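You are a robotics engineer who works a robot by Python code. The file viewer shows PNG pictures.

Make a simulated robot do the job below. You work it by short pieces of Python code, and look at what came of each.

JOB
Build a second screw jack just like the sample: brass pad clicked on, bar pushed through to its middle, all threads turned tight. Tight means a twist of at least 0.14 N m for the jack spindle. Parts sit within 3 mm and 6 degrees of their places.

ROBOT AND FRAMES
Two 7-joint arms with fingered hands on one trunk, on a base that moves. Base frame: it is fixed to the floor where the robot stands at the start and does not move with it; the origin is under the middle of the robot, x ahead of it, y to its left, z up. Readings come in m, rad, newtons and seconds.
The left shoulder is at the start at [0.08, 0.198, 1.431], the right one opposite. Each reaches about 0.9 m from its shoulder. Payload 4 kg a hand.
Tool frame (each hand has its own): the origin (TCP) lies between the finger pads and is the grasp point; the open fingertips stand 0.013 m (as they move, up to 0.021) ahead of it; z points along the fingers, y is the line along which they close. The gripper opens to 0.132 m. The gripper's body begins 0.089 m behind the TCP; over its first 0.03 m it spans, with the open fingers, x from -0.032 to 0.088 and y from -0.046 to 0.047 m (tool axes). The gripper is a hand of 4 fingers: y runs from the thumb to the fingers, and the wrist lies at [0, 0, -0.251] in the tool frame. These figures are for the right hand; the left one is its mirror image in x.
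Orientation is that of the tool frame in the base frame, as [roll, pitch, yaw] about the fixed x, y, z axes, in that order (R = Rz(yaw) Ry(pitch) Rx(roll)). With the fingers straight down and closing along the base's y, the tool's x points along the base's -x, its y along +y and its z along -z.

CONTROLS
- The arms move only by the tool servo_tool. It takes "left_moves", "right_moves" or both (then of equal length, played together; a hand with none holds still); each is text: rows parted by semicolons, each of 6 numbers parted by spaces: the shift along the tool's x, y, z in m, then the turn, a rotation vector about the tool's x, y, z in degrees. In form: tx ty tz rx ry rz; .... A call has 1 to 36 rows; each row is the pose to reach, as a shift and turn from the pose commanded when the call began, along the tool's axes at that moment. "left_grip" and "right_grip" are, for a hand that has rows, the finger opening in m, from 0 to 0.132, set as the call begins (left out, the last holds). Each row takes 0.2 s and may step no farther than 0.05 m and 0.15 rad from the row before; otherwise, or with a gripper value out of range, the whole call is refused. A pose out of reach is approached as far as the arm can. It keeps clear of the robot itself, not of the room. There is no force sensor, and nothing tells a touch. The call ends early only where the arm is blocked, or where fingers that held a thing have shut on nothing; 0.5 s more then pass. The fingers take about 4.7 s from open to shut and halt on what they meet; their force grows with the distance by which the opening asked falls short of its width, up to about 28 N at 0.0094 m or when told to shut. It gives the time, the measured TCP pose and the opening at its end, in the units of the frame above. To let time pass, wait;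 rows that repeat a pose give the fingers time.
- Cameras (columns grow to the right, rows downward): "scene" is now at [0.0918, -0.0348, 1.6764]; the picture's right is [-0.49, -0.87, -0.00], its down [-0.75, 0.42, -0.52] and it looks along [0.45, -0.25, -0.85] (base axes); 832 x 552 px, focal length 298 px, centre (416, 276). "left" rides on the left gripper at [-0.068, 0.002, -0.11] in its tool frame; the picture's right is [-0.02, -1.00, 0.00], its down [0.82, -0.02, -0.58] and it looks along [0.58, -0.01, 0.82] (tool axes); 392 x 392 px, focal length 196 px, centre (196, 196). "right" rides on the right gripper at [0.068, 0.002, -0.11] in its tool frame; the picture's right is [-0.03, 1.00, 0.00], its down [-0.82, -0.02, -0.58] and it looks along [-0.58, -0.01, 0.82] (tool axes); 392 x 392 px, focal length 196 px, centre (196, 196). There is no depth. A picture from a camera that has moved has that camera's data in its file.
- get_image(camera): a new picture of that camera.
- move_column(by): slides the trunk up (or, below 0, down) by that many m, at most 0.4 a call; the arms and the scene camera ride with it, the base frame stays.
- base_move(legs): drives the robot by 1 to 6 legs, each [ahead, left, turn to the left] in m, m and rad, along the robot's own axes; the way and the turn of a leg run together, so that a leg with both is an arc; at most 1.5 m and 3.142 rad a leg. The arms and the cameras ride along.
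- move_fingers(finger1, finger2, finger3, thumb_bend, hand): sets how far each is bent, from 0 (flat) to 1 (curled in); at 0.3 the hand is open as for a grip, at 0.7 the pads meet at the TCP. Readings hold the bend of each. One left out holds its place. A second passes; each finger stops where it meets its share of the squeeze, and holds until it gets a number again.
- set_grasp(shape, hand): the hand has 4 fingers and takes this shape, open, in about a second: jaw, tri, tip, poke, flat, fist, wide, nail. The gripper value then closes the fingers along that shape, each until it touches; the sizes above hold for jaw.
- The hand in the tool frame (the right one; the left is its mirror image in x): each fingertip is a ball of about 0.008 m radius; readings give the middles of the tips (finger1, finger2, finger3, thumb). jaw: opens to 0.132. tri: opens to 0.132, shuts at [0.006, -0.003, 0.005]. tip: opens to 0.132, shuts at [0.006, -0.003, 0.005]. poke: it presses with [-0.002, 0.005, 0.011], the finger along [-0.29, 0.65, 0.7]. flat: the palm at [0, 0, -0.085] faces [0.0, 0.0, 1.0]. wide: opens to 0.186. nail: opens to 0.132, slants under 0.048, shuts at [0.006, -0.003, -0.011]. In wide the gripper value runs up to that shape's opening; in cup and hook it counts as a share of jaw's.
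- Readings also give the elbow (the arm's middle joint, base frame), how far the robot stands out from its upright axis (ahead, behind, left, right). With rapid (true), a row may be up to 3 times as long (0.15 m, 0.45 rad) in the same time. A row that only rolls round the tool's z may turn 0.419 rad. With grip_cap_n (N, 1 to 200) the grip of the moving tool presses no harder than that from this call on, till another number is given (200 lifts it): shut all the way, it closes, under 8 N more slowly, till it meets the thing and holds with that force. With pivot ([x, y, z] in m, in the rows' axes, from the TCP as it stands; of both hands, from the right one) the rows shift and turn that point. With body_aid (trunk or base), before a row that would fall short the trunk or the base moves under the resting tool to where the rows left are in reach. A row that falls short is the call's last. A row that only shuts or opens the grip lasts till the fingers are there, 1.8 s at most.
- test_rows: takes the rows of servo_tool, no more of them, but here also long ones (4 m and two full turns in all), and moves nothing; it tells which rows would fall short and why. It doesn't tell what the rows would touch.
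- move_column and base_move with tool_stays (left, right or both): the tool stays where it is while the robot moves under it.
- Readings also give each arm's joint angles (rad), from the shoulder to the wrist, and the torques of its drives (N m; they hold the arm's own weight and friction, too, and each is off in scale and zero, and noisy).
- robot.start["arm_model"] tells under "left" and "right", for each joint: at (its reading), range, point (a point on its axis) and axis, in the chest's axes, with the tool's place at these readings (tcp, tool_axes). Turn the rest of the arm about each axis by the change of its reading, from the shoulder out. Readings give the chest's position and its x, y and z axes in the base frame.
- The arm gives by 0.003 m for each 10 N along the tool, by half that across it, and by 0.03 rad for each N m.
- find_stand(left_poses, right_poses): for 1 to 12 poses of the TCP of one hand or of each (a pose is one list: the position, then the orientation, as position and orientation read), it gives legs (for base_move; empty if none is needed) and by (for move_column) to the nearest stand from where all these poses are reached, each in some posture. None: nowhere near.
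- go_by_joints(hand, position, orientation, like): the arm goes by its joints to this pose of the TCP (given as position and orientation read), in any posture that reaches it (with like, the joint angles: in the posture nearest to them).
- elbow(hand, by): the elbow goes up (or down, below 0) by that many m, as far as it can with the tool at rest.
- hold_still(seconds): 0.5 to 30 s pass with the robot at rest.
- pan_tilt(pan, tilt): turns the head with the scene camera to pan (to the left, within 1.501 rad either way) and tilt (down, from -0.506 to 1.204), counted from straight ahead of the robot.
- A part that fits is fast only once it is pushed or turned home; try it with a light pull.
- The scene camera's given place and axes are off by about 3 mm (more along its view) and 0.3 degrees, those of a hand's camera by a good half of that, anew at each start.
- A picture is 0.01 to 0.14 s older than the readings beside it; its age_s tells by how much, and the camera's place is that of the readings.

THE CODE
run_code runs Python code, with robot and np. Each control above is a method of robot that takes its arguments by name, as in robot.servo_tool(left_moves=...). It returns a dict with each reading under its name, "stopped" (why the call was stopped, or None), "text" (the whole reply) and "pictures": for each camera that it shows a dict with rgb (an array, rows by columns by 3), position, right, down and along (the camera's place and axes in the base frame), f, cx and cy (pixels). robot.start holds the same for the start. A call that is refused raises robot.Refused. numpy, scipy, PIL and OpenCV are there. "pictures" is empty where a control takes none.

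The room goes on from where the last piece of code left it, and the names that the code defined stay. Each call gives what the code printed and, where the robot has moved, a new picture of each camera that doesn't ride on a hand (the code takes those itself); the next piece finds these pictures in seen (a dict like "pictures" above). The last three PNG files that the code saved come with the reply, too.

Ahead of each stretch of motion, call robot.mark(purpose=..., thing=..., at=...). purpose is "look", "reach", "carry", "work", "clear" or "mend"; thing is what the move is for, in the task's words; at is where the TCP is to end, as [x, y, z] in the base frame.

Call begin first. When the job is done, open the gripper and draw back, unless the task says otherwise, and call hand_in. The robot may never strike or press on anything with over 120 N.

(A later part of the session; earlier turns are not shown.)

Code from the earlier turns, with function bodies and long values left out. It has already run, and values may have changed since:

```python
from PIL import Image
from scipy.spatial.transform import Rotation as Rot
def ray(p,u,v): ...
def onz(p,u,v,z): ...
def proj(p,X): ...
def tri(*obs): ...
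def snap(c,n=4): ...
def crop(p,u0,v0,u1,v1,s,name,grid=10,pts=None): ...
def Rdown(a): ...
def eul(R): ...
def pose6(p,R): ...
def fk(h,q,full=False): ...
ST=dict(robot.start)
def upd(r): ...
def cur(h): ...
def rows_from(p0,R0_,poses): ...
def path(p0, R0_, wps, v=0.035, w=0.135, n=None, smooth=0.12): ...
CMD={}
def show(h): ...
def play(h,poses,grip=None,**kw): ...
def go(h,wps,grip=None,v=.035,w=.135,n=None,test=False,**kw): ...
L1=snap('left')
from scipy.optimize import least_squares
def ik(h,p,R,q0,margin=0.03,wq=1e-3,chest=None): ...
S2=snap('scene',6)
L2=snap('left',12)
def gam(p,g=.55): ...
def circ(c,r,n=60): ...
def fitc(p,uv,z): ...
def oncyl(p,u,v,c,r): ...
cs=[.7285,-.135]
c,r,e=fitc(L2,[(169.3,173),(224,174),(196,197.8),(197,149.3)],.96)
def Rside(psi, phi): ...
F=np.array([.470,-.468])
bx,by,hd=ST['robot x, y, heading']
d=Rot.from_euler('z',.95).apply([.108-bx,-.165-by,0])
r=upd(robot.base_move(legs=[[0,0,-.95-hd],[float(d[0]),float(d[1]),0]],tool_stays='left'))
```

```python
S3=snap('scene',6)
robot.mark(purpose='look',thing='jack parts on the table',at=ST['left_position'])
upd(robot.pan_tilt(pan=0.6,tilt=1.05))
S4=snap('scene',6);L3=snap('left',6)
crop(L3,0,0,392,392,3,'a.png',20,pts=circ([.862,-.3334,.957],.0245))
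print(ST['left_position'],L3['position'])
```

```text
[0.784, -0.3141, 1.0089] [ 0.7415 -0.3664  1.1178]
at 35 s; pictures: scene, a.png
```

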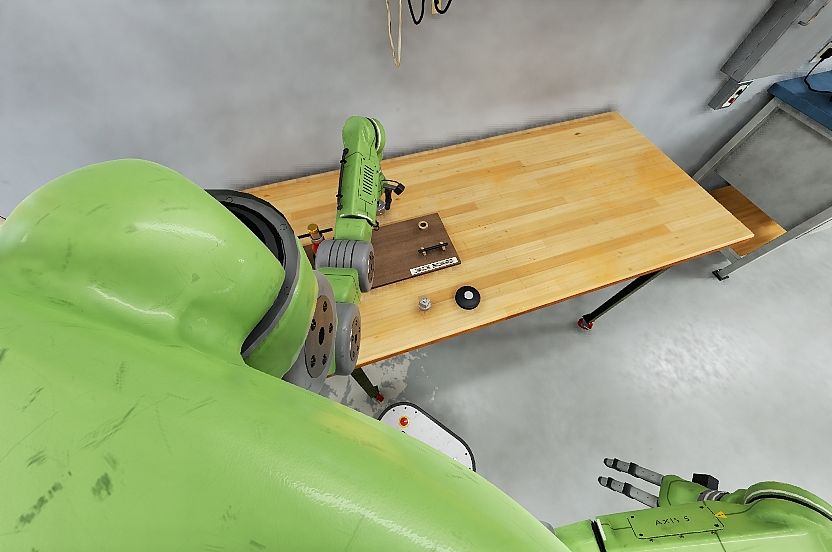

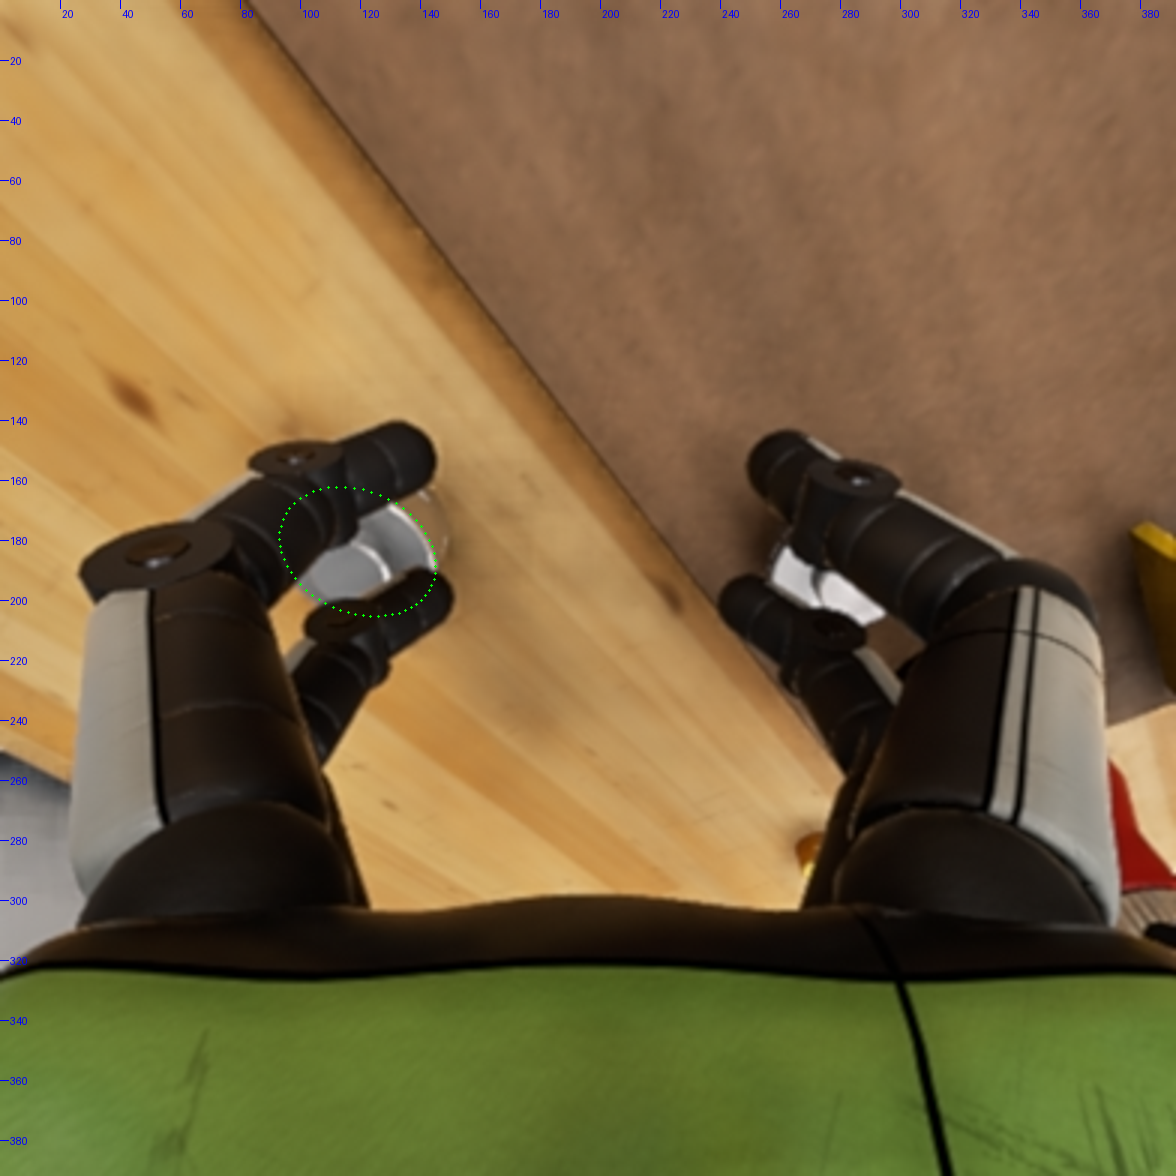

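```python
print(onz(S4,468,297.5,.942),onz(S3,290.3,342.5,.942))
RS=Rside(10,5);PW=np.r_[F,1.0]-RS[:,2]*.095;print(PW)
go('right',[(PW,RS)],test=True)
go('left',[([.862,-.3334,.985],Rdown(45))],test=True)
q=np.array(ST['right_joint angles'])
for p,R in path(*cur('right'),[(PW,RS)]):
    q,e1,e2=ik('right',p,R,q);print(p,q,'%.4f %.4f'%(e1,e2))
```

```text
[ 0.4679 -0.4684  0.942 ] [ 0.4757 -0.4717  0.942 ]
[ 0.3768 -0.4844  1.0083]
19 right hand would fall short: row 2, 3, 4, 5, 6, 7, 8, 9, 10, 11, 12, 13, 14, 15, 16, 17, 18, 19 (row 2: the arm would meet the robot's body; short by 0.012 m and 0.07 rad; another posture of the arm reaches the last pose; with body_aid the robot looks for a place from which the rows are in reach)
right fingertips at the last pose, as now bent (base frame): [[0.396, -0.556, 1.027], [0.393, -0.556, 0.991], [0.367, -0.411, 0.991], [0.37, -0.41, 1.027]]
4 every row is in reach
left fingertips at the last pose, as now bent (base frame): [[0.877, -0.375, 0.98], [0.903, -0.351, 0.98], [0.845, -0.293, 0.98], [0.82, -0.318, 0.98]]
[-0.0329 -0.5928  0.9876] [ 0.7233 -0.6349  0.8559  1.7842  1.8887  2.8323 -0.3694] 0.0000 0.0000
[-0.009  -0.5865  0.9888] [ 0.672  -0.7515  1.1188  1.5506  1.9365  2.8323 -0.2096] 0.0000 0.0000
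[ 0.015  -0.5802  0.99  ] [ 0.6319 -0.8175  1.3059  1.3508  1.9997  2.8323 -0.0578] 0.0000 0.0000
[ 0.039  -0.5738  0.9912] [ 0.6002 -0.8455  1.4354  1.1801  2.0748  2.8323  0.0871] 0.0000 0.0000
[ 0.0629 -0.5675  0.9924] [ 0.5746 -0.8451  1.5155  1.0405  2.1592  2.8323  0.2269] 0.0000 0.0000
[ 0.0869 -0.5611  0.9936] [ 0.5533 -0.8257  1.5509  0.9373  2.2515  2.8323  0.3643] 0.0000 0.0000
[ 0.1108 -0.5548  0.9949] [ 0.5344 -0.7949  1.5436  0.8775  2.3509  2.8323  0.5025] 0.0000 0.0000
[ 0.1348 -0.5485  0.9961] [ 0.5165 -0.7568  1.4918  0.8692  2.4576  2.8323  0.6458] 0.0000 0.0000
[ 0.1588 -0.5421  0.9973] [ 0.4981 -0.7086  1.3854  0.9237  2.5725  2.8323  0.8003] 0.0000 0.0000
[ 0.1827 -0.5358  0.9985] [ 0.4776 -0.6569  1.247   1.014   2.7329  2.7862  1.0023] 0.0000 0.0000
[ 0.2067 -0.5294  0.9997] [ 0.4529 -0.4896  0.8518  1.321   2.8323  2.8323  1.1837] 0.0004 0.0034
[ 0.2306 -0.5231  1.0009] [ 0.3988 -0.4494  0.8066  1.349   2.8323  2.8323  1.3193] 0.0130 0.1301
[ 0.2546 -0.5168  1.0021] [ 0.3305 -0.3272  0.5744  1.5443  2.8323  2.8323  1.512 ] 0.0217 0.2640
[ 0.2786 -0.5104  1.0033] [ 0.249   0.0774 -0.2109  2.0588  2.8323  2.8323  1.7583] 0.0262 0.3946
[ 0.3025 -0.5041  1.0045] [ 0.1948  0.1085 -0.2111  2.0673  2.8323  2.8323  1.9152] 0.0382 0.5096
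[ 0.3265 -0.4977  1.0057] [ 0.1417  0.1413 -0.2108  2.0801  2.8323  2.8323  2.0804] 0.0512 0.6208
[ 0.3504 -0.4914  1.0069] [ 0.0907  0.1756 -0.2111  2.0967  2.8323  2.8323  2.2533] 0.0656 0.7260
[ 0.3684 -0.4867  1.0079] [ 0.0543  0.2018 -0.2111  2.1105  2.8323  2.8323  2.387 ] 0.0772 0.8002
[ 0.3768 -0.4844  1.0083] [ 0.038   0.2141 -0.2112  2.1172  2.8323  2.8323  2.4503] 0.0828 0.8333
at 35 s; pictures: scene
```

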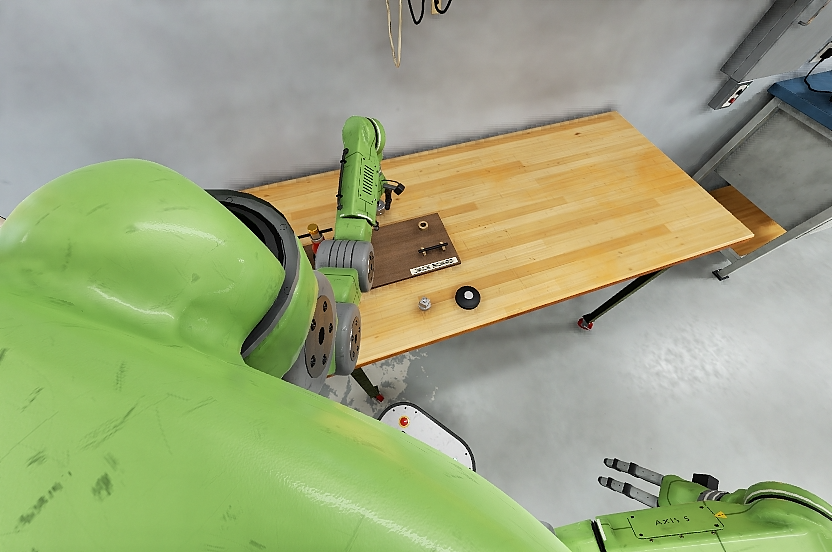

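```python
q0=np.array(ST['right_joint angles'])
for psi in (0,10,20):
  RS=Rside(psi,5);PW=np.r_[F,1.0]-RS[:,2]*.095
  for g in([0,-.5,.5,1.4,0,1.3,-2],[0,-.5,.5,1.4,-1,1.3,2.5],[0,-.5,.5,1.4,-2,1.3,-2.5],[0,-.6,.6,1.4,1.9,-1.3,.2]):
    print(psi,ik('right',PW,RS,np.array(g,float)))
```

```text
0 (array([-0.3576, -0.3757, -0.211 ,  2.1243, -2.0998,  0.6348, -2.972 ]), np.float64(0.013770281899504832), np.float64(0.15801907779978722))
0 (array([-0.2008, -0.7571,  0.6191,  1.459 , -1.6646,  0.8874,  2.6364]), np.float64(1.4349294748272772e-07), np.float64(2.03061201801652e-06))
0 (array([-0.3576, -0.3756, -0.2111,  2.1243, -2.0998,  0.6348, -2.972 ]), np.float64(0.013770190688228424), np.float64(0.15801927619545142))
0 (array([-0.2001, -0.7246,  0.5545,  1.5052,  1.9283, -0.8862, -0.0182]), np.float64(1.7455578093141494e-07), np.float64(1.557408278612123e-06))
10 (array([-0.2269, -0.2813, -0.2111,  2.1239, -2.2593,  0.9669, -2.972 ]), np.float64(0.022943716398476595), np.float64(0.2506508275332244))
10 (array([-0.0278, -0.588 ,  0.5733,  1.3868, -1.9261,  1.2915,  2.6021]), np.float64(1.1435205816956594e-07), np.float64(1.6653489849720556e-06))
10 (array([-0.2269, -0.2814, -0.2111,  2.1239, -2.2593,  0.9669, -2.972 ]), np.float64(0.02294372525700591), np.float64(0.2506508073104163))
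10 (array([-0.0273, -0.5917,  0.5812,  1.3811,  1.9371, -1.2922,  0.18  ]), np.float64(1.1113290522877084e-08), np.float64(1.0648079758630949e-07))
20 (array([-0.1555, -0.1701, -0.2111,  2.091 , -2.3629,  1.2231, -2.972 ]), np.float64(0.032463001188472757), np.float64(0.34833117485782783))
20 (array([ 0.0495, -0.3872,  0.5188,  1.2714, -2.0987,  1.6052,  2.5112]), np.float64(1.6688309698835444e-07), np.float64(1.8317792823107129e-06))
20 (array([-0.1555, -0.1701, -0.2111,  2.091 , -2.3629,  1.2231, -2.972 ]), np.float64(0.032462959600738125), np.float64(0.34833127174539297))
20 (array([ 0.0498, -0.4129,  0.5759,  1.2279,  2.0008, -1.605 ,  0.3127]), np.float64(8.881119410139395e-08), np.float64(9.345068537300389e-07))
at 35 s; pictures: none, as the robot has not moved
```

```python
RS=Rside(10,5);PW=np.r_[F,1.0]-RS[:,2]*.10
q1,_,_=ik('right',PW,RS,np.array([0,-.6,.6,1.4,1.9,-1.3,.2]));print(PW,q1)
def fkw(h,q):
    cp,CA=np.array(ST['chest position']),np.array(ST['chest axes']).T
    CA=Rot.from_matrix(CA).as_matrix()
    T,R=fk(h,q);return cp+CA@T,Rot.from_matrix(CA@R).as_matrix()
wp=[fkw('right',q0+(q1-q0)*s) for s in np.linspace(0,1,13)[1:]]
for p,R in wp:print(p,R[:,2],R[:,0])
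go('right',wp,test=True,v=.045,w=.14)
```

```text
[ 0.3719 -0.4853  1.0087] [-0.008  -0.6001  0.5838  1.3863  1.9416 -1.3156  0.1876]
[-0.0956 -0.6122  0.9808] [-0.2675 -0.0492 -0.9623] [-0.7014  0.6948  0.1594]
[-0.1327 -0.6475  0.9896] [-0.4802 -0.1782 -0.8589] [-0.7721  0.5505  0.3175]
[-0.1469 -0.696   1.01  ] [-0.6028 -0.3675 -0.7082] [-0.7901  0.3988  0.4655]
[-0.1327 -0.7494  1.0365] [-0.6123 -0.5842 -0.5328] [-0.761   0.2525  0.5976]
[-0.0888 -0.7975  1.0633] [-0.503  -0.7878 -0.3555] [-0.6931  0.1219  0.7105]
[-0.019  -0.83    1.0854] [-0.2882 -0.9371 -0.197 ] [-0.5959  0.0145  0.8029]
[ 0.0689 -0.8381  1.0988] [ 0.0013 -0.9973 -0.0732] [-0.4789 -0.0648  0.8755]
[ 0.1635 -0.8167  1.1011] [ 0.3216 -0.9469  0.0064] [-0.3512 -0.113   0.9295]
[ 0.2521 -0.7648  1.0918] [ 0.6226 -0.7815  0.039 ] [-0.2217 -0.1284  0.9666]
[ 0.3223 -0.6862  1.0717] [ 0.8559 -0.5163  0.0282] [-0.0993 -0.1107  0.9889]
[ 0.3642 -0.5892  1.043 ] [ 0.9829 -0.1832 -0.0176] [ 0.0064 -0.0615  0.9981]
[ 0.3719 -0.4853  1.0087] [ 0.9811  0.173  -0.0872] [0.0858 0.0151 0.9962]
32 right hand would fall short: row 22 (row 22: the arm would meet the robot's body; short by 0.019 m and 0.07 rad; another posture of the arm reaches the last pose; with body_aid the robot looks for a place from which the rows are in reach)
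right fingertips at the last pose, as now bent (base frame): [[0.391, -0.557, 1.027], [0.388, -0.557, 0.991], [0.362, -0.412, 0.991], [0.365, -0.411, 1.027]]
at 35 s; pictures: scene
```

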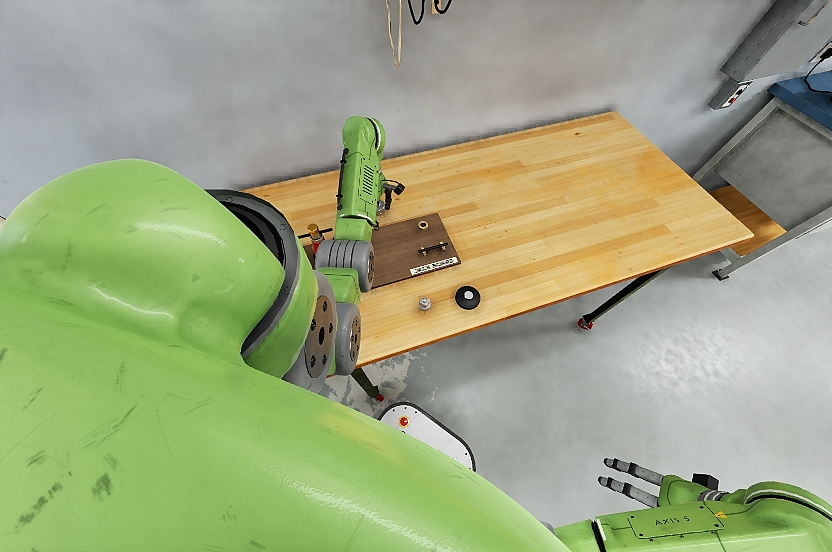

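```python
robot.mark(purpose='reach',thing='foot of the jack, to steady the build',at=[float(x) for x in PW])
try:
    r=upd(robot.go_by_joints(hand='right',position=[float(x) for x in PW],orientation=[float(x) for x in eul(RS)],like=[float(x) for x in q1]))
    show('right')
except robot.Refused as e: print('refused',e)
CMD.clear()
robot.mark(purpose='reach',thing='tall spacer of the jack',at=[.862,-.333,.953])
go('left',[([.862,-.3334,.985],Rdown(45))])
L4=snap('left',6);R4=snap('right',6)
crop(L4,110,100,290,240,7,'a.png',10,pts=circ([.862,-.3334,.957],.0245))
crop(R4,0,0,392,392,3,'b.png',20,pts=circ([*F,.942],.034))
```

```text
right t 40.4 p [ 0.371  -0.4847  1.0134] az 8.5 z [ 0.9825  0.1643 -0.0877] w 0.132 
  q [-0.01, -0.602, 0.562, 1.436, 1.927, -1.307, 0.213] tau [0.21, 2.89, 6.19, 5.96, 0.94, 0.18, -0.02] 
  bend [0.3, 0.3, 0.3, 0.3] tips [[0.0176, 0.0731, 0.0044], [-0.0176, 0.0744, 0.0052], [-0.0179, -0.074, 0.005], [0.0182, -0.0736, 0.005]] elbow [-0.0492, -0.2849, 1.1255] stopped None
left t 42.3 p [ 0.8609 -0.3341  0.9843] az 44.8 z [ 0.0025  0.0017 -1.    ] w 0.0654 
  q [0.572, 0.794, 0.234, 0.592, 2.491, 1.974, 2.089] tau [0.0, 20.39, 13.35, 7.11, -0.04, 0.11, -0.08] 
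  bend [0.5, 0.5, 0.5, 0.5] tips [[-0.018, 0.0403, 0.005], [0.0177, 0.0409, 0.0053], [0.0179, -0.0419, 0.0051], [-0.0182, -0.0406, 0.0052]] elbow [0.5702, -0.2217, 1.2572] stopped None
  err mm [-1.1 -0.7 -0.7] deg [ 0.0973 -0.1457 -0.1948]
at 42 s; pictures: scene, a.png, b.png
```

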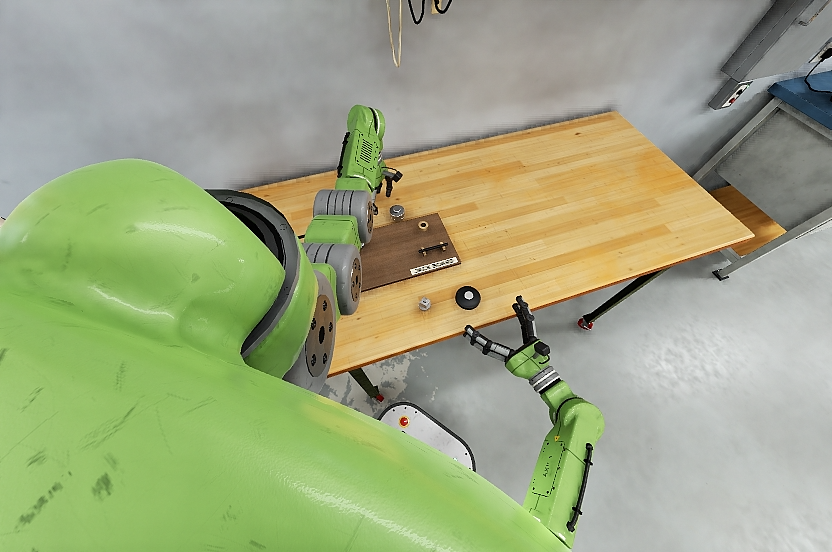

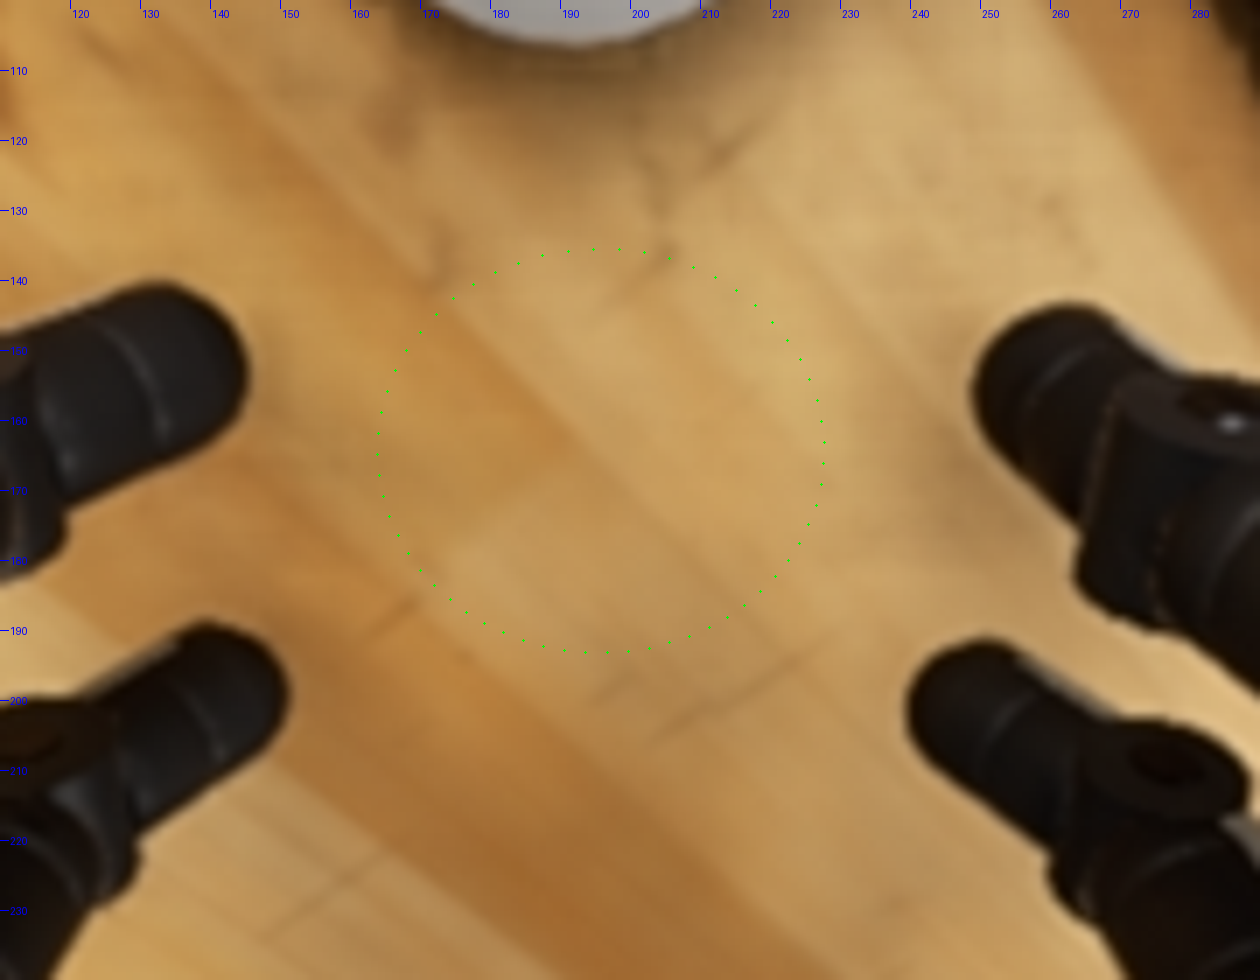

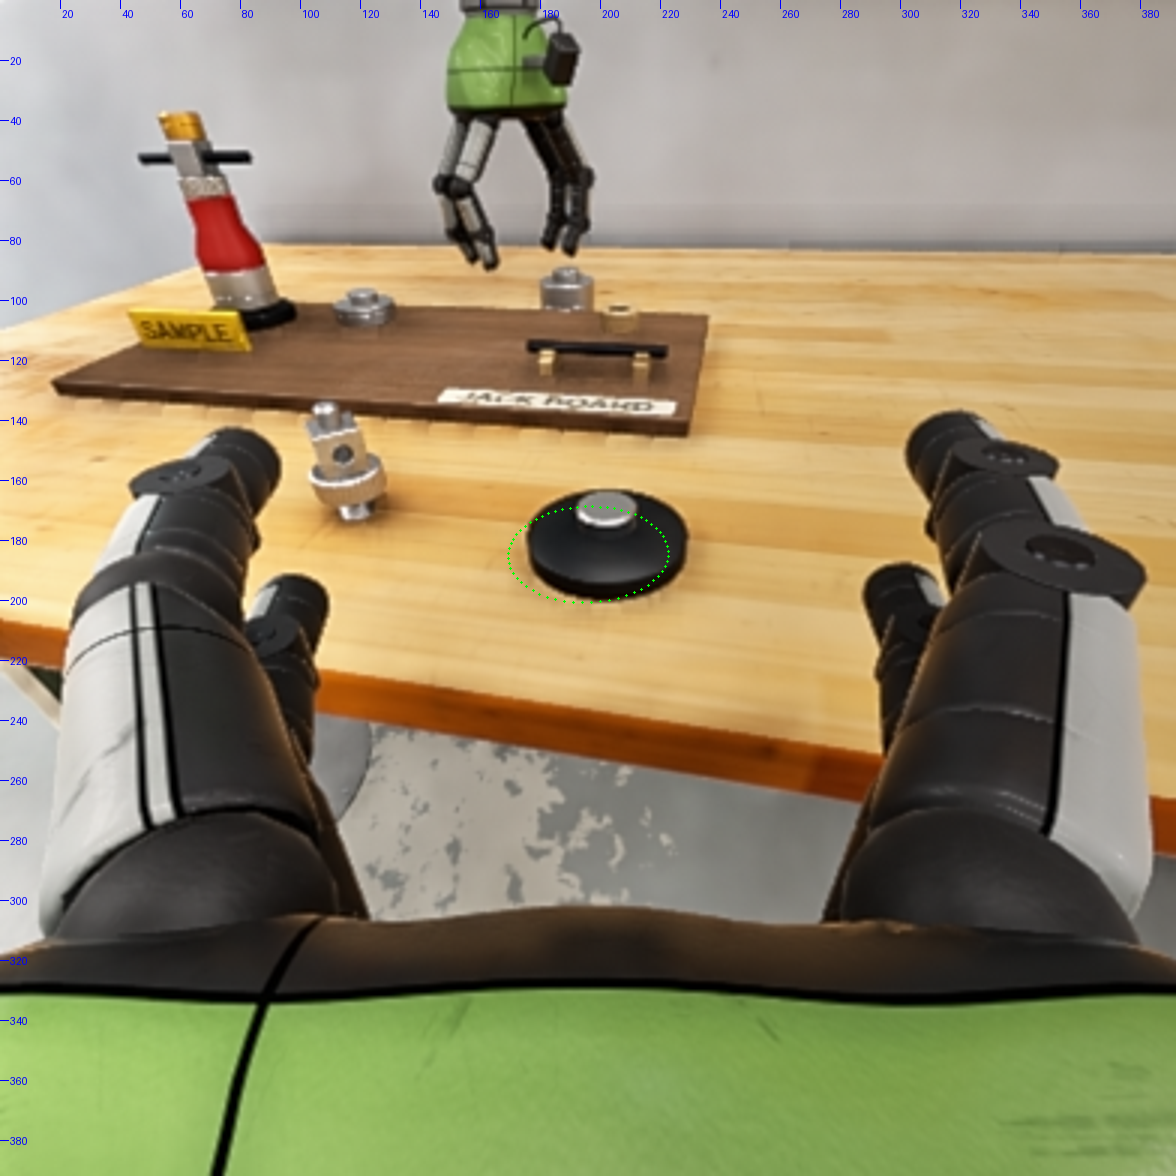

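```python
S5=snap('scene',6);L4=snap('left',6)
crop(L4,0,0,392,392,3,'a.png',20)
a=np.concatenate([S4['rgb'][170:320,350:490],S5['rgb'][170:320,350:490]],1)
Image.fromarray(a).resize((a.shape[1]*5,a.shape[0]*5),Image.BICUBIC).save('b.png')
for p in(S4,S5,R4):print({k:v for k,v in p.items() if k!='rgb'})
R5=snap('right',6);print({k:v for k,v in R5.items() if k!='rgb'})
crop(R5,30,20,250,210,6,'c.png',10,pts=np.r_[circ([*F,.942],.034),circ([.7405,-.2317,.96],.0245),circ([.7285,-.135,1.083],.013),circ([.4855,-.3467,.981],.004)])
```

```text
{'position': array([ 0.1873, -0.2122,  1.6772]), 'right': array([-0.3499, -0.9368, -0.0005]), 'down': array([-0.8132,  0.304 , -0.4963]), 'along': array([ 0.465 , -0.1733, -0.8682]), 'f': 297.5, 'cx': 416.0, 'cy': 276.0, 'age_s': 0.034}
{'position': array([ 0.1884, -0.2122,  1.6771]), 'right': array([-0.3498, -0.9368, -0.0002]), 'down': array([-0.8136,  0.3038, -0.4957]), 'along': array([ 0.4645, -0.1732, -0.8685]), 'f': 297.5, 'cx': 416.0, 'cy': 276.0, 'age_s': 0.037}
{'position': array([ 0.2715, -0.5059,  1.092 ]), 'right': array([ 0.1676, -0.9854, -0.0273]), 'down': array([-0.6413, -0.0879, -0.7621]), 'along': array([ 0.7487,  0.1453, -0.6468]), 'f': 195.9, 'cx': 196.0, 'cy': 196.0, 'age_s': 0.047}
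{'position': array([ 0.2715, -0.5059,  1.092 ]), 'right': array([ 0.1676, -0.9854, -0.0273]), 'down': array([-0.6413, -0.0879, -0.7621]), 'along': array([ 0.7487,  0.1453, -0.6468]), 'f': 195.9, 'cx': 196.0, 'cy': 196.0, 'age_s': 0.047}
at 42 s; pictures: a.png, b.png, c.png
```

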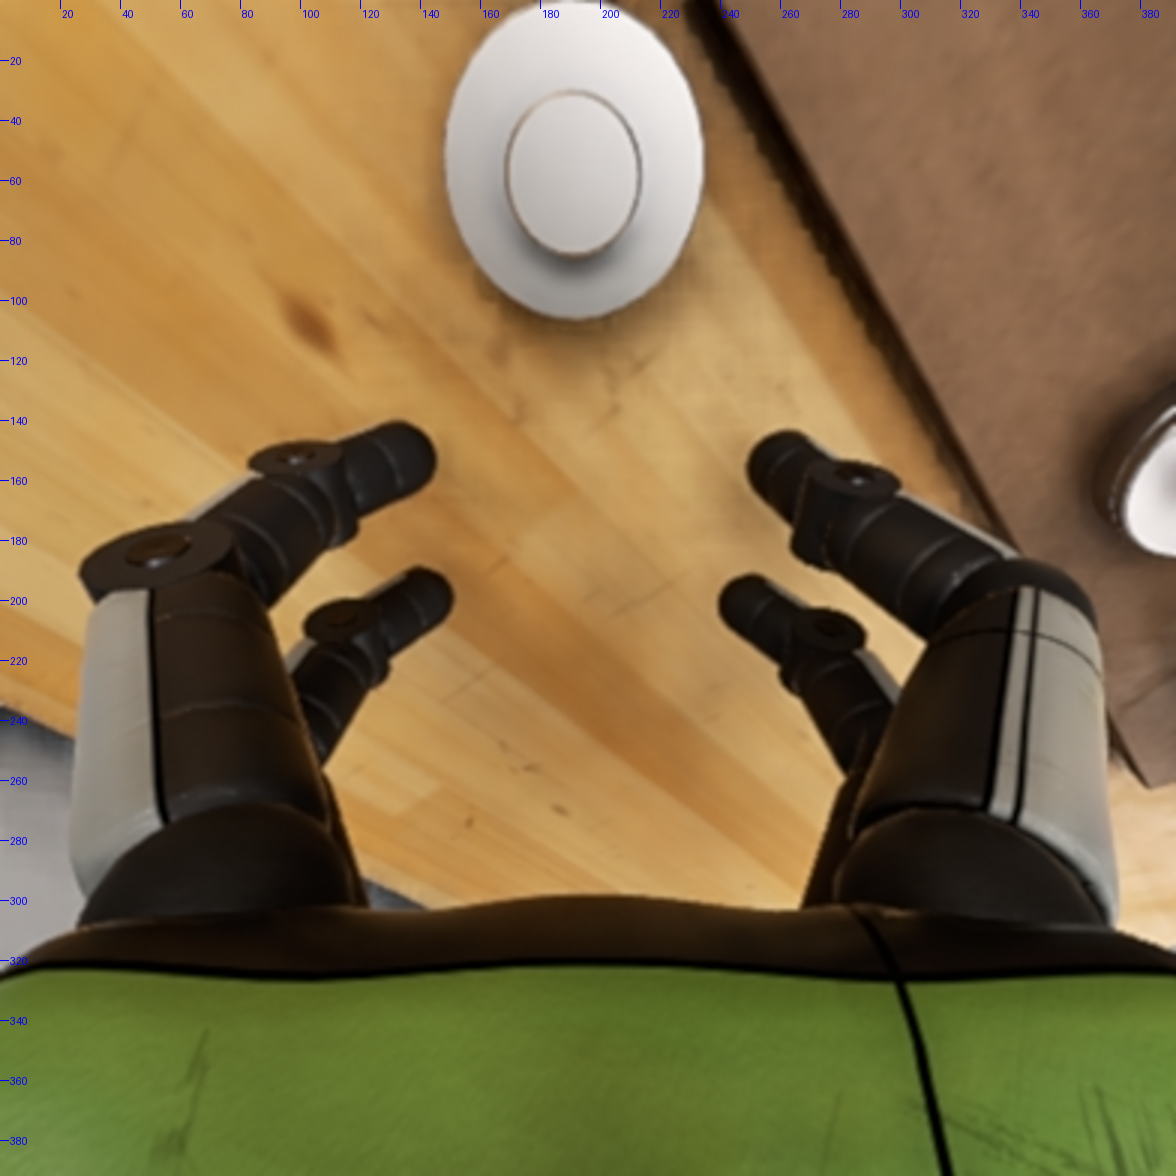

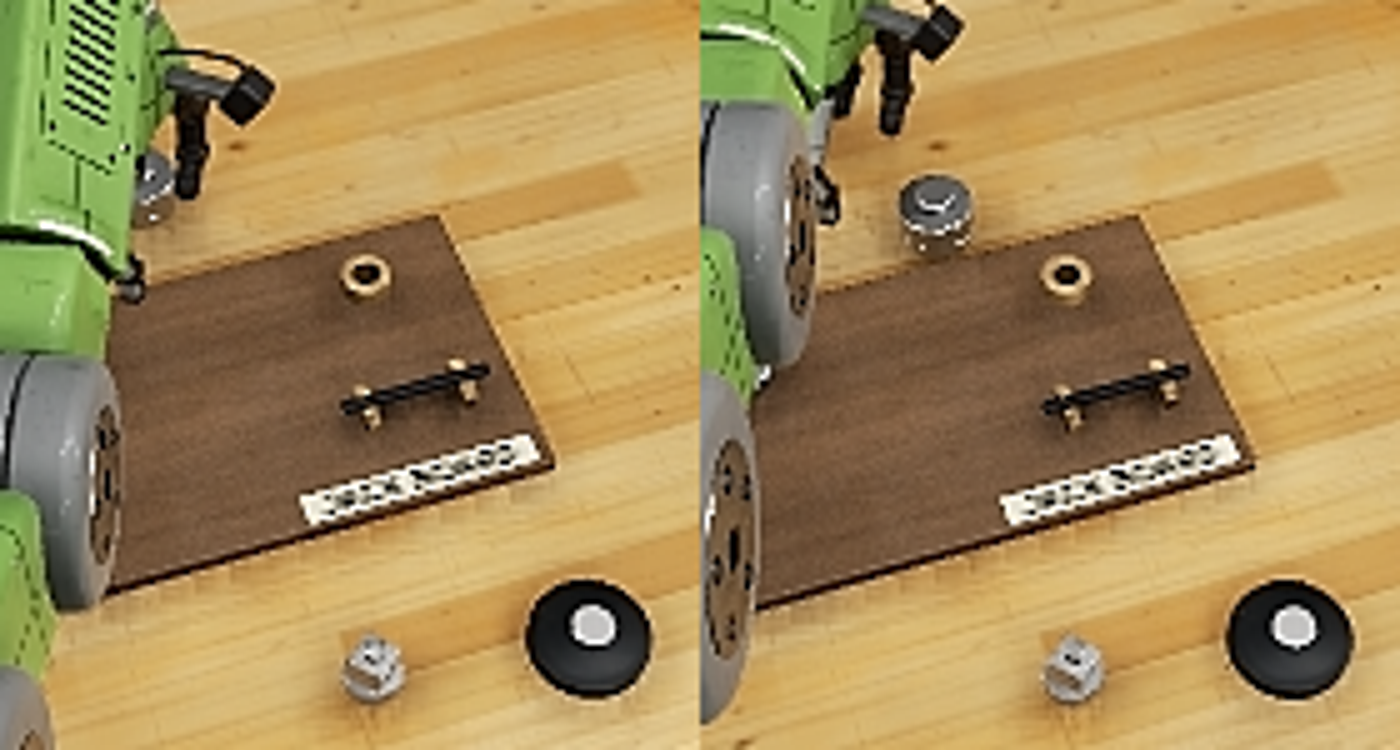

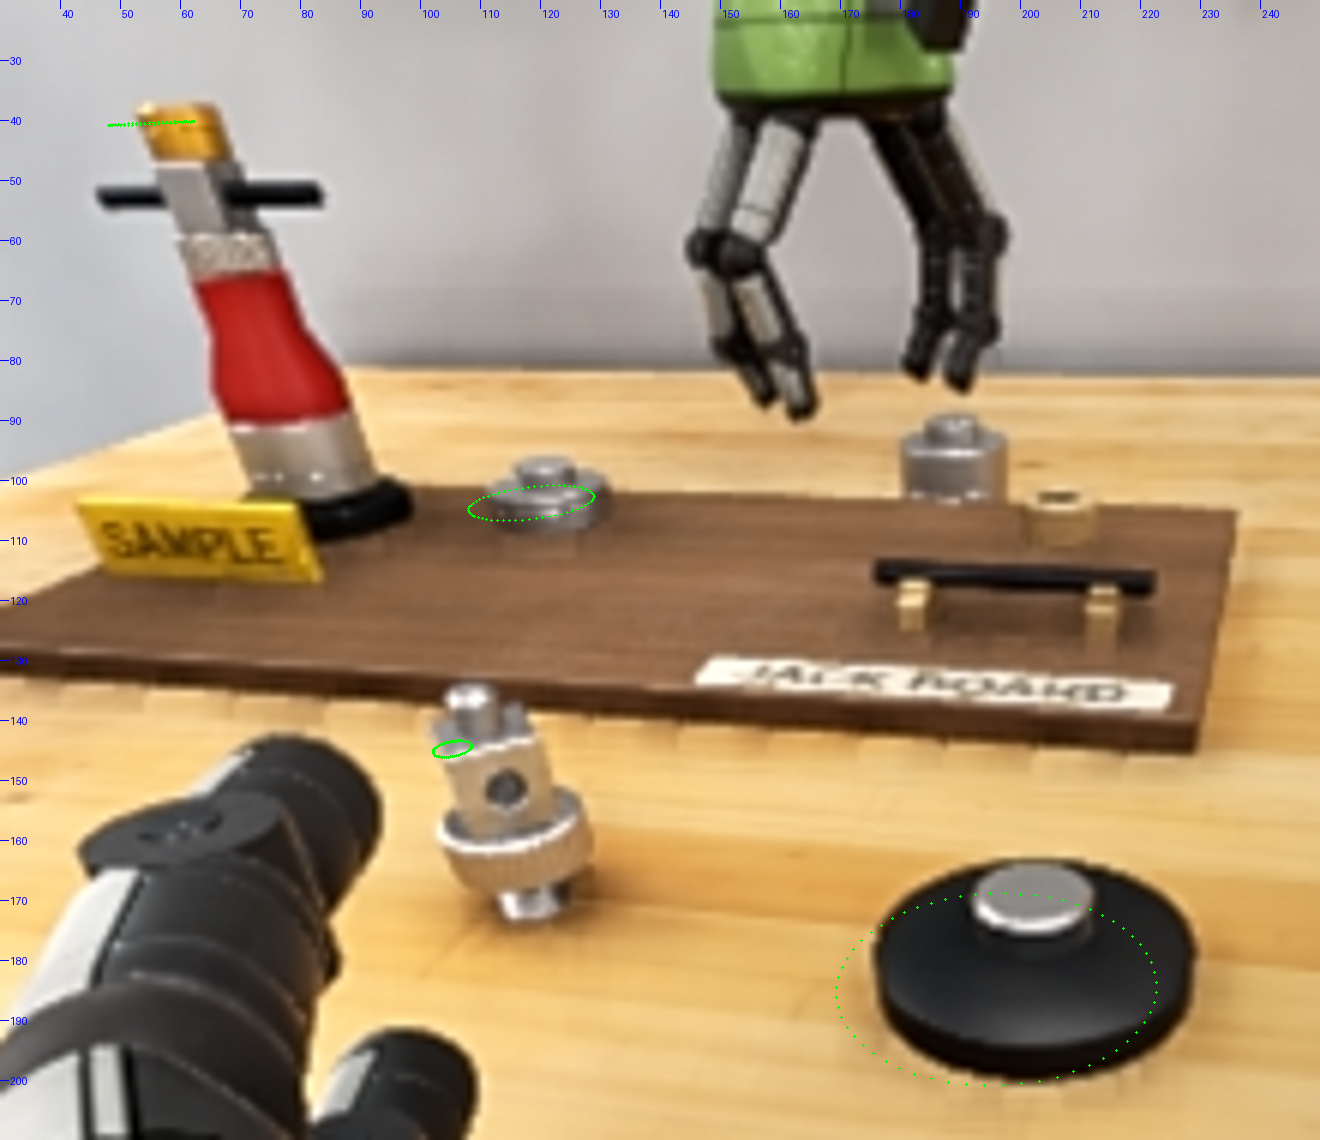

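```python
from scipy.ndimage import map_coordinates, gaussian_filter
def edgefit(p,c,r,a0=0,a1=360,span=.002,n=72,sign=0,chan=None,it=2,fixr=False):
    c=np.array(c,float);im=p['rgb'].astype(float)
    for _ in range(it):
        uv=[]
        for a in np.radians(np.linspace(a0,a1,n,endpoint=False)):
            rr=r+np.linspace(-span,span,41);q=proj(p,np.c_[c[0]+rr*np.cos(a),c[1]+rr*np.sin(a),np.full(41,c[2])])
            if q.min()<1 or q[:,0].max()>im.shape[1]-1 or q[:,1].max()>im.shape[0]-1: continue
            v=np.stack([map_coordinates(im[...,k],[q[:,1]-.5,q[:,0]-.5],order=1) for k in range(3)],1)
            if chan is not None: v=(v@np.array(chan))[:,None]
            g=np.gradient(gaussian_filter(v,(2.5,0),mode='nearest'),axis=0)
            g=np.linalg.norm(g,axis=1) if not sign else sign*g.sum(1)
            i=np.argmax(g)
            if 2<i<38: uv.append(q[i])
        uv=np.array(uv)
        for k in range(3):
            X=np.array([onz(p,u,v,c[2]) for u,v in uv])[:,:2]
            s=least_squares(lambda x:np.linalg.norm(X-x[:2],axis=1)-(r if fixr else x[2]),[c[0],c[1],r],loss='cauchy',f_scale=.0003)
        c=np.r_[s.x[:2],c[2]];r=r if fixr else s.x[2]
    return c,r,np.median(abs(s.fun)),len(uv)
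def refresh():
    r=robot.get_image(camera='left');return upd(r)
r=refresh();print(list(r.keys()));show('left');show('right')
for z in(.955,.957,.959):
    c,r,e=fitc(L4,[(148,52),(234.7,52),(192,106.5),(160,15)],z);print(edgefit(L4,c,r))
for z in(.963,.965,.967):
    c,r,e=fitc(L4,[(168.5,57),(214,57),(191,30),(191,85.5)],z);print(edgefit(L4,c,r,span=.001))
print('knot',tri((L3,132/3,397/3),(L4,308/3,324/3)))
```

```text
['stopped', 'text', 'taken', 'pictures']
left t 42.3 p [ 0.8609 -0.3341  0.9843] az 44.8 z [ 0.0025  0.0017 -1.    ] w 0.0654 
  q [0.572, 0.794, 0.234, 0.592, 2.491, 1.974, 2.089] tau [0.0, 20.39, 13.35, 7.11, -0.04, 0.11, -0.08] 
  bend [0.5, 0.5, 0.5, 0.5] tips [[-0.018, 0.0403, 0.005], [0.0177, 0.0409, 0.0053], [0.0179, -0.0419, 0.0051], [-0.0182, -0.0406, 0.0052]] elbow [0.5702, -0.2217, 1.2572] stopped None
right t 42.3 p [ 0.3712 -0.4846  1.0131] az 8.1 z [ 0.9819  0.1683 -0.0867] w 0.132 
  q [-0.01, -0.602, 0.56, 1.436, 1.929, -1.309, 0.213] tau [0.18, 2.42, 6.14, 6.27, 0.9, 0.16, -0.03] 
  bend [0.3, 0.3, 0.3, 0.3] tips [[0.0176, 0.0731, 0.0044], [-0.0176, 0.0744, 0.0052], [-0.0179, -0.074, 0.005], [0.0182, -0.0736, 0.005]] elbow [-0.0492, -0.2849, 1.1255] stopped None
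(array([ 0.8169, -0.3843,  0.955 ]), np.float64(0.02470445673832589), np.float64(9.989985587297717e-05), 62)
(array([ 0.8169, -0.3843,  0.957 ]), np.float64(0.02434874199805844), np.float64(9.887307007927157e-05), 62)
(array([ 0.8168, -0.3843,  0.959 ]), np.float64(0.023989352669573496), np.float64(0.00010017268751513417), 62)
(array([ 0.8168, -0.3843,  0.963 ]), np.float64(0.011660704903070997), np.float64(6.468818624815516e-05), 72)
(array([ 0.8168, -0.3843,  0.965 ]), np.float64(0.011485736431223536), np.float64(6.77002107872457e-05), 72)
(array([ 0.8168, -0.3843,  0.967 ]), np.float64(0.011303806370052136), np.float64(6.513852556187284e-05), 72)
knot (array([ 0.8853, -0.4092,  0.9368]), [np.float64(0.00040425073026265735), np.float64(0.0004042507302624232)])
at 42 s; pictures: none, as the robot has not moved
```

```python
print(onz(L4,730/3,20/3,.948),onz(L4,900/3,340/3,.948))
robot.mark(purpose='reach',thing='tall spacer of the jack',at=[.8168,-.3843,.954])
T=np.array([.8175,-.384])
go('left',[([*T,.986],Rdown(2)),([*T,.975],Rdown(-2)),([*T,.9545],Rdown(-2))],v=.015)
L5=snap('left',6)
c,r,e,n=edgefit(L5,[.8168,-.3843,.957],.0244,span=.003);print(c,r,e,n)
print(edgefit(L5,[.8168,-.3843,.965],.0115,span=.002))
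crop(L5,100,110,300,270,6,'a.png',10,pts=circ(c,r))
```

```text
[ 0.7804 -0.3817  0.948 ] [ 0.7837 -0.31    0.948 ]
left t 44.5 p [ 0.8174 -0.3845  0.9545] az -2.0 z [-0.0042 -0.0044 -1.    ] w 0.0654 
  q [0.466, 0.67, 0.312, 0.604, 2.52, 1.934, 1.4] tau [-0.19, 18.47, 12.09, 6.02, 0.0, -0.08, -0.08] 
  bend [0.5, 0.5, 0.5, 0.5] tips [[-0.018, 0.0403, 0.005], [0.0177, 0.0409, 0.0053], [0.0179, -0.0419, 0.0051], [-0.0182, -0.0406, 0.0052]] elbow [0.5478, -0.2372, 1.238] stopped None
  err mm [-0.1 -0.5  0. ] deg [-0.255   0.2382 -0.0048]
[ 0.8196 -0.3848  0.957 ] 0.025269043298723363 0.00011407187469607803 72
(array([ 0.8196, -0.3848,  0.965 ]), np.float64(0.01255423761261624), np.float64(9.054266139467242e-05), 70)
at 44 s; pictures: scene, a.png
```

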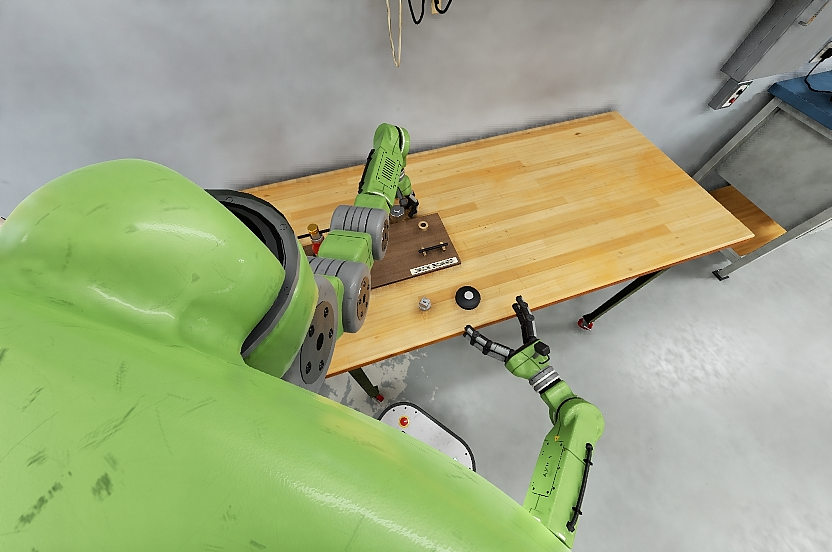

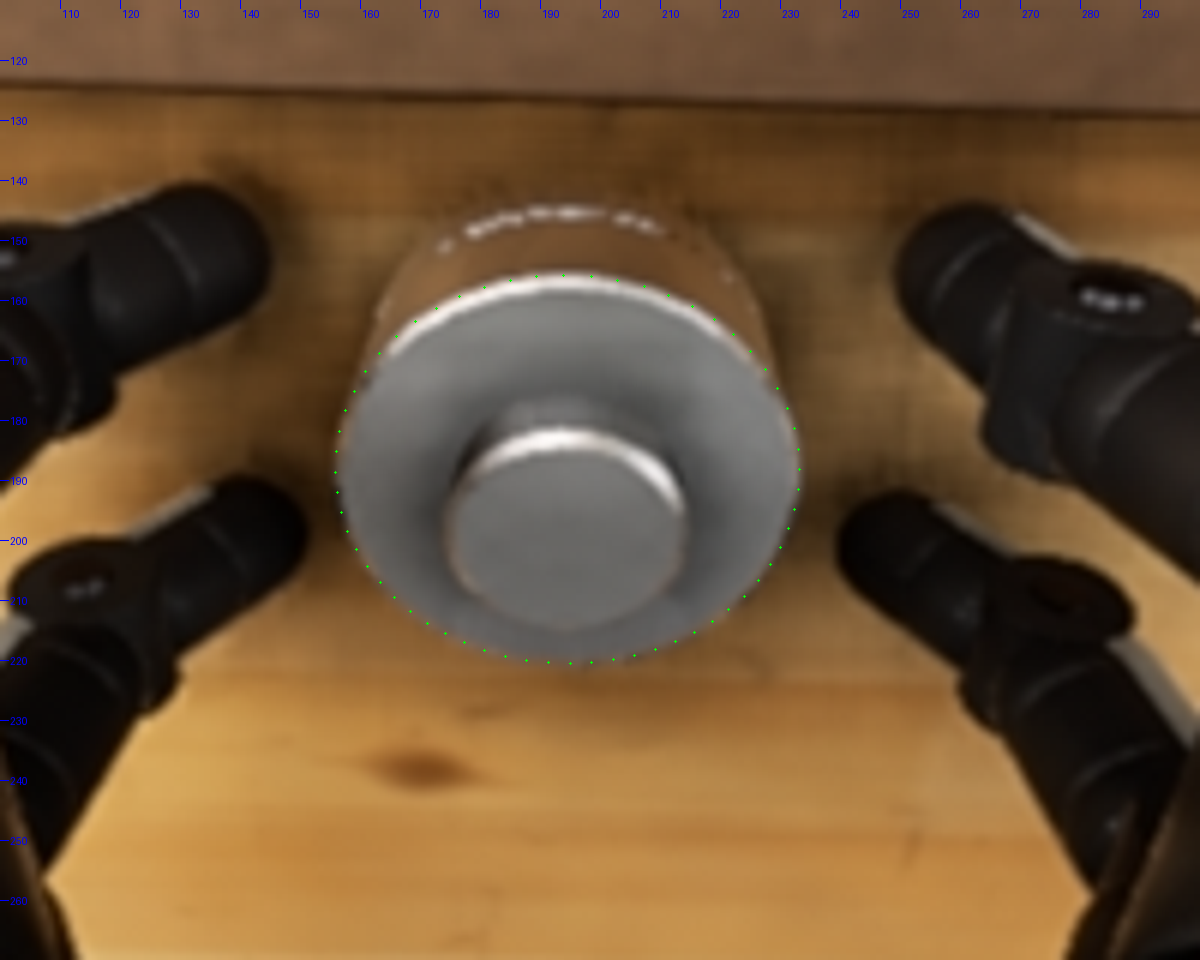

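```python
def grip(h,w,n=1,**kw):
    c=CMD.get(h) or cur(h);CMD[h]=c
    return play(h,[c]*n,grip=w,**kw)
grip('left',0.025,grip_cap_n=22)
L6=snap('left',6)
c,r,e,n=edgefit(L6,[.8168,-.3843,.961],.0244,span=.003);print(c,r,e,n)
c2=edgefit(L6,[c[0],c[1],.969],.012,span=.002);print(c2)
p,R=cur('left');print('in tool',R.T@(c-p),R.T@(c2[0]-p))
crop(L6,100,110,300,270,6,'a.png',10,pts=circ(c,r))
```

```text
left t 45.8 p [ 0.817  -0.3849  0.9529] az -2.0 z [-0.0042 -0.0054 -1.    ] w 0.0338 
  q [0.466, 0.665, 0.316, 0.609, 2.52, 1.934, 1.4] tau [0.99, 19.9, 13.36, 6.14, -0.06, -0.02, -0.05] 
  bend [0.62, 0.62, 0.62, 0.6] tips [[-0.0181, 0.0223, 0.0035], [0.0181, 0.0232, 0.0043], [0.0189, -0.0234, 0.0041], [-0.0187, -0.0217, 0.0034]] elbow [0.5447, -0.2382, 1.2379] stopped None
  err mm [-0.5 -0.9 -1.6] deg [-0.3122  0.2402 -0.0047]
[ 0.8165 -0.3839  0.961 ] 0.024294104537286587 0.0001487866460622156 72
(array([ 0.8163, -0.3839,  0.969 ]), np.float64(0.01212429795684221), np.float64(0.00010989658101823695), 72)
in tool [-0.0006 -0.0009 -0.0081] [-0.0008 -0.0009 -0.0161]
at 46 s; pictures: scene, a.png
```

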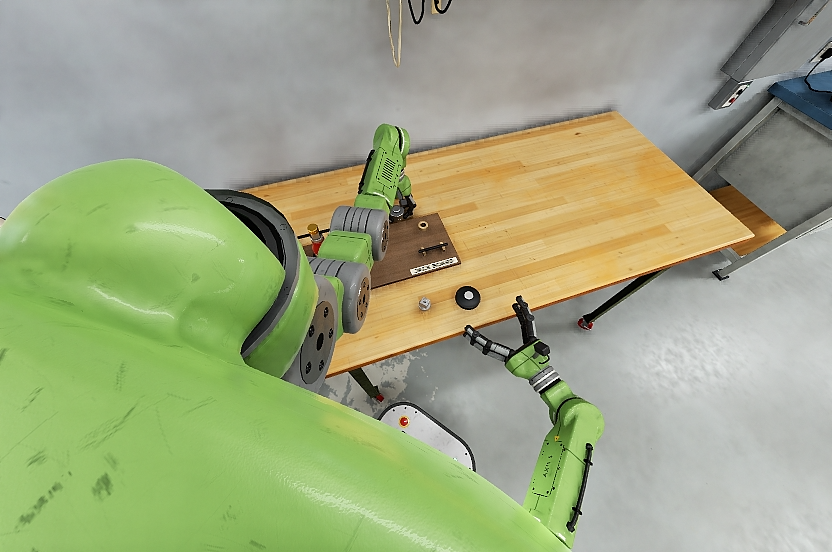

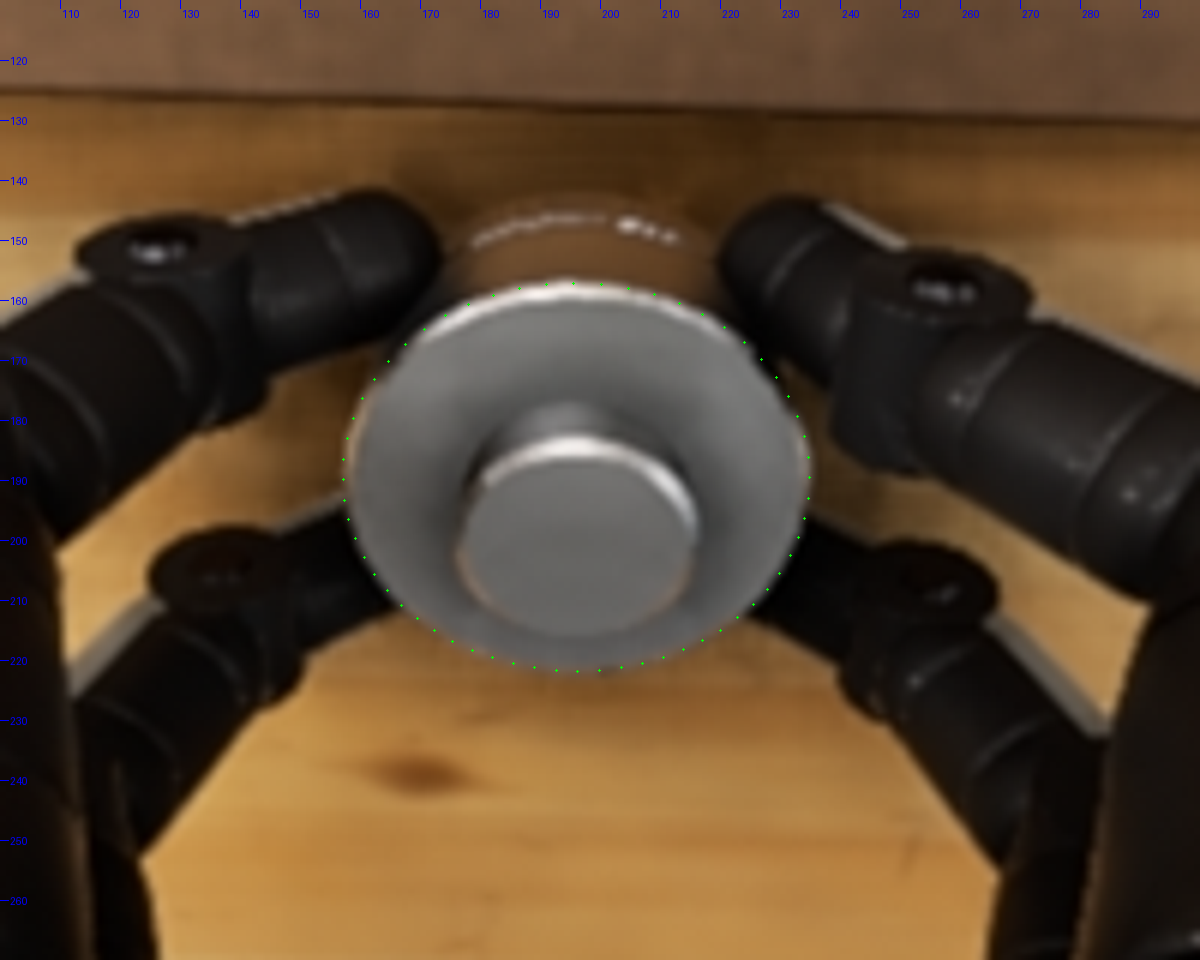

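```python
robot.mark(purpose='carry',thing='tall spacer onto the foot of the jack',at=[.47,-.468,.967])
go('left',[([.815,-.384,1.005],Rdown(-2)),([.78,-.393,1.02],Rdown(-1)),([.56,-.452,1.02],Rdown(4)),([.50,-.466,1.003],Rdown(5))],v=.03)
L7=snap('left',6);R7=snap('right',6)
crop(L7,0,0,392,392,3,'a.png',20,pts=np.r_[circ([*F,.945],.034),circ([*F,.959],.012)])
crop(R7,0,0,392,392,3,'b.png',20)
```

```text
left t 49.2 p [ 0.4991 -0.467   1.0033] az 4.7 z [-0.      0.0006 -1.    ] w 0.0333 
  q [-0.129, -0.213, 0.937, 1.258, 2.065, 2.616, 1.662] tau [-0.95, 12.14, 12.91, 7.91, 0.09, -0.02, -0.04] 
  bend [0.62, 0.62, 0.62, 0.6] tips [[-0.0179, 0.0209, 0.0045], [0.0179, 0.0214, 0.004], [0.0189, -0.0234, 0.0041], [-0.0196, -0.0215, 0.0044]] elbow [0.3624, -0.2045, 1.1655] stopped None
  err mm [-0.9 -1.   0.3] deg [ 0.0338  0.0029 -0.3017]
at 49 s; pictures: scene, a.png, b.png
```

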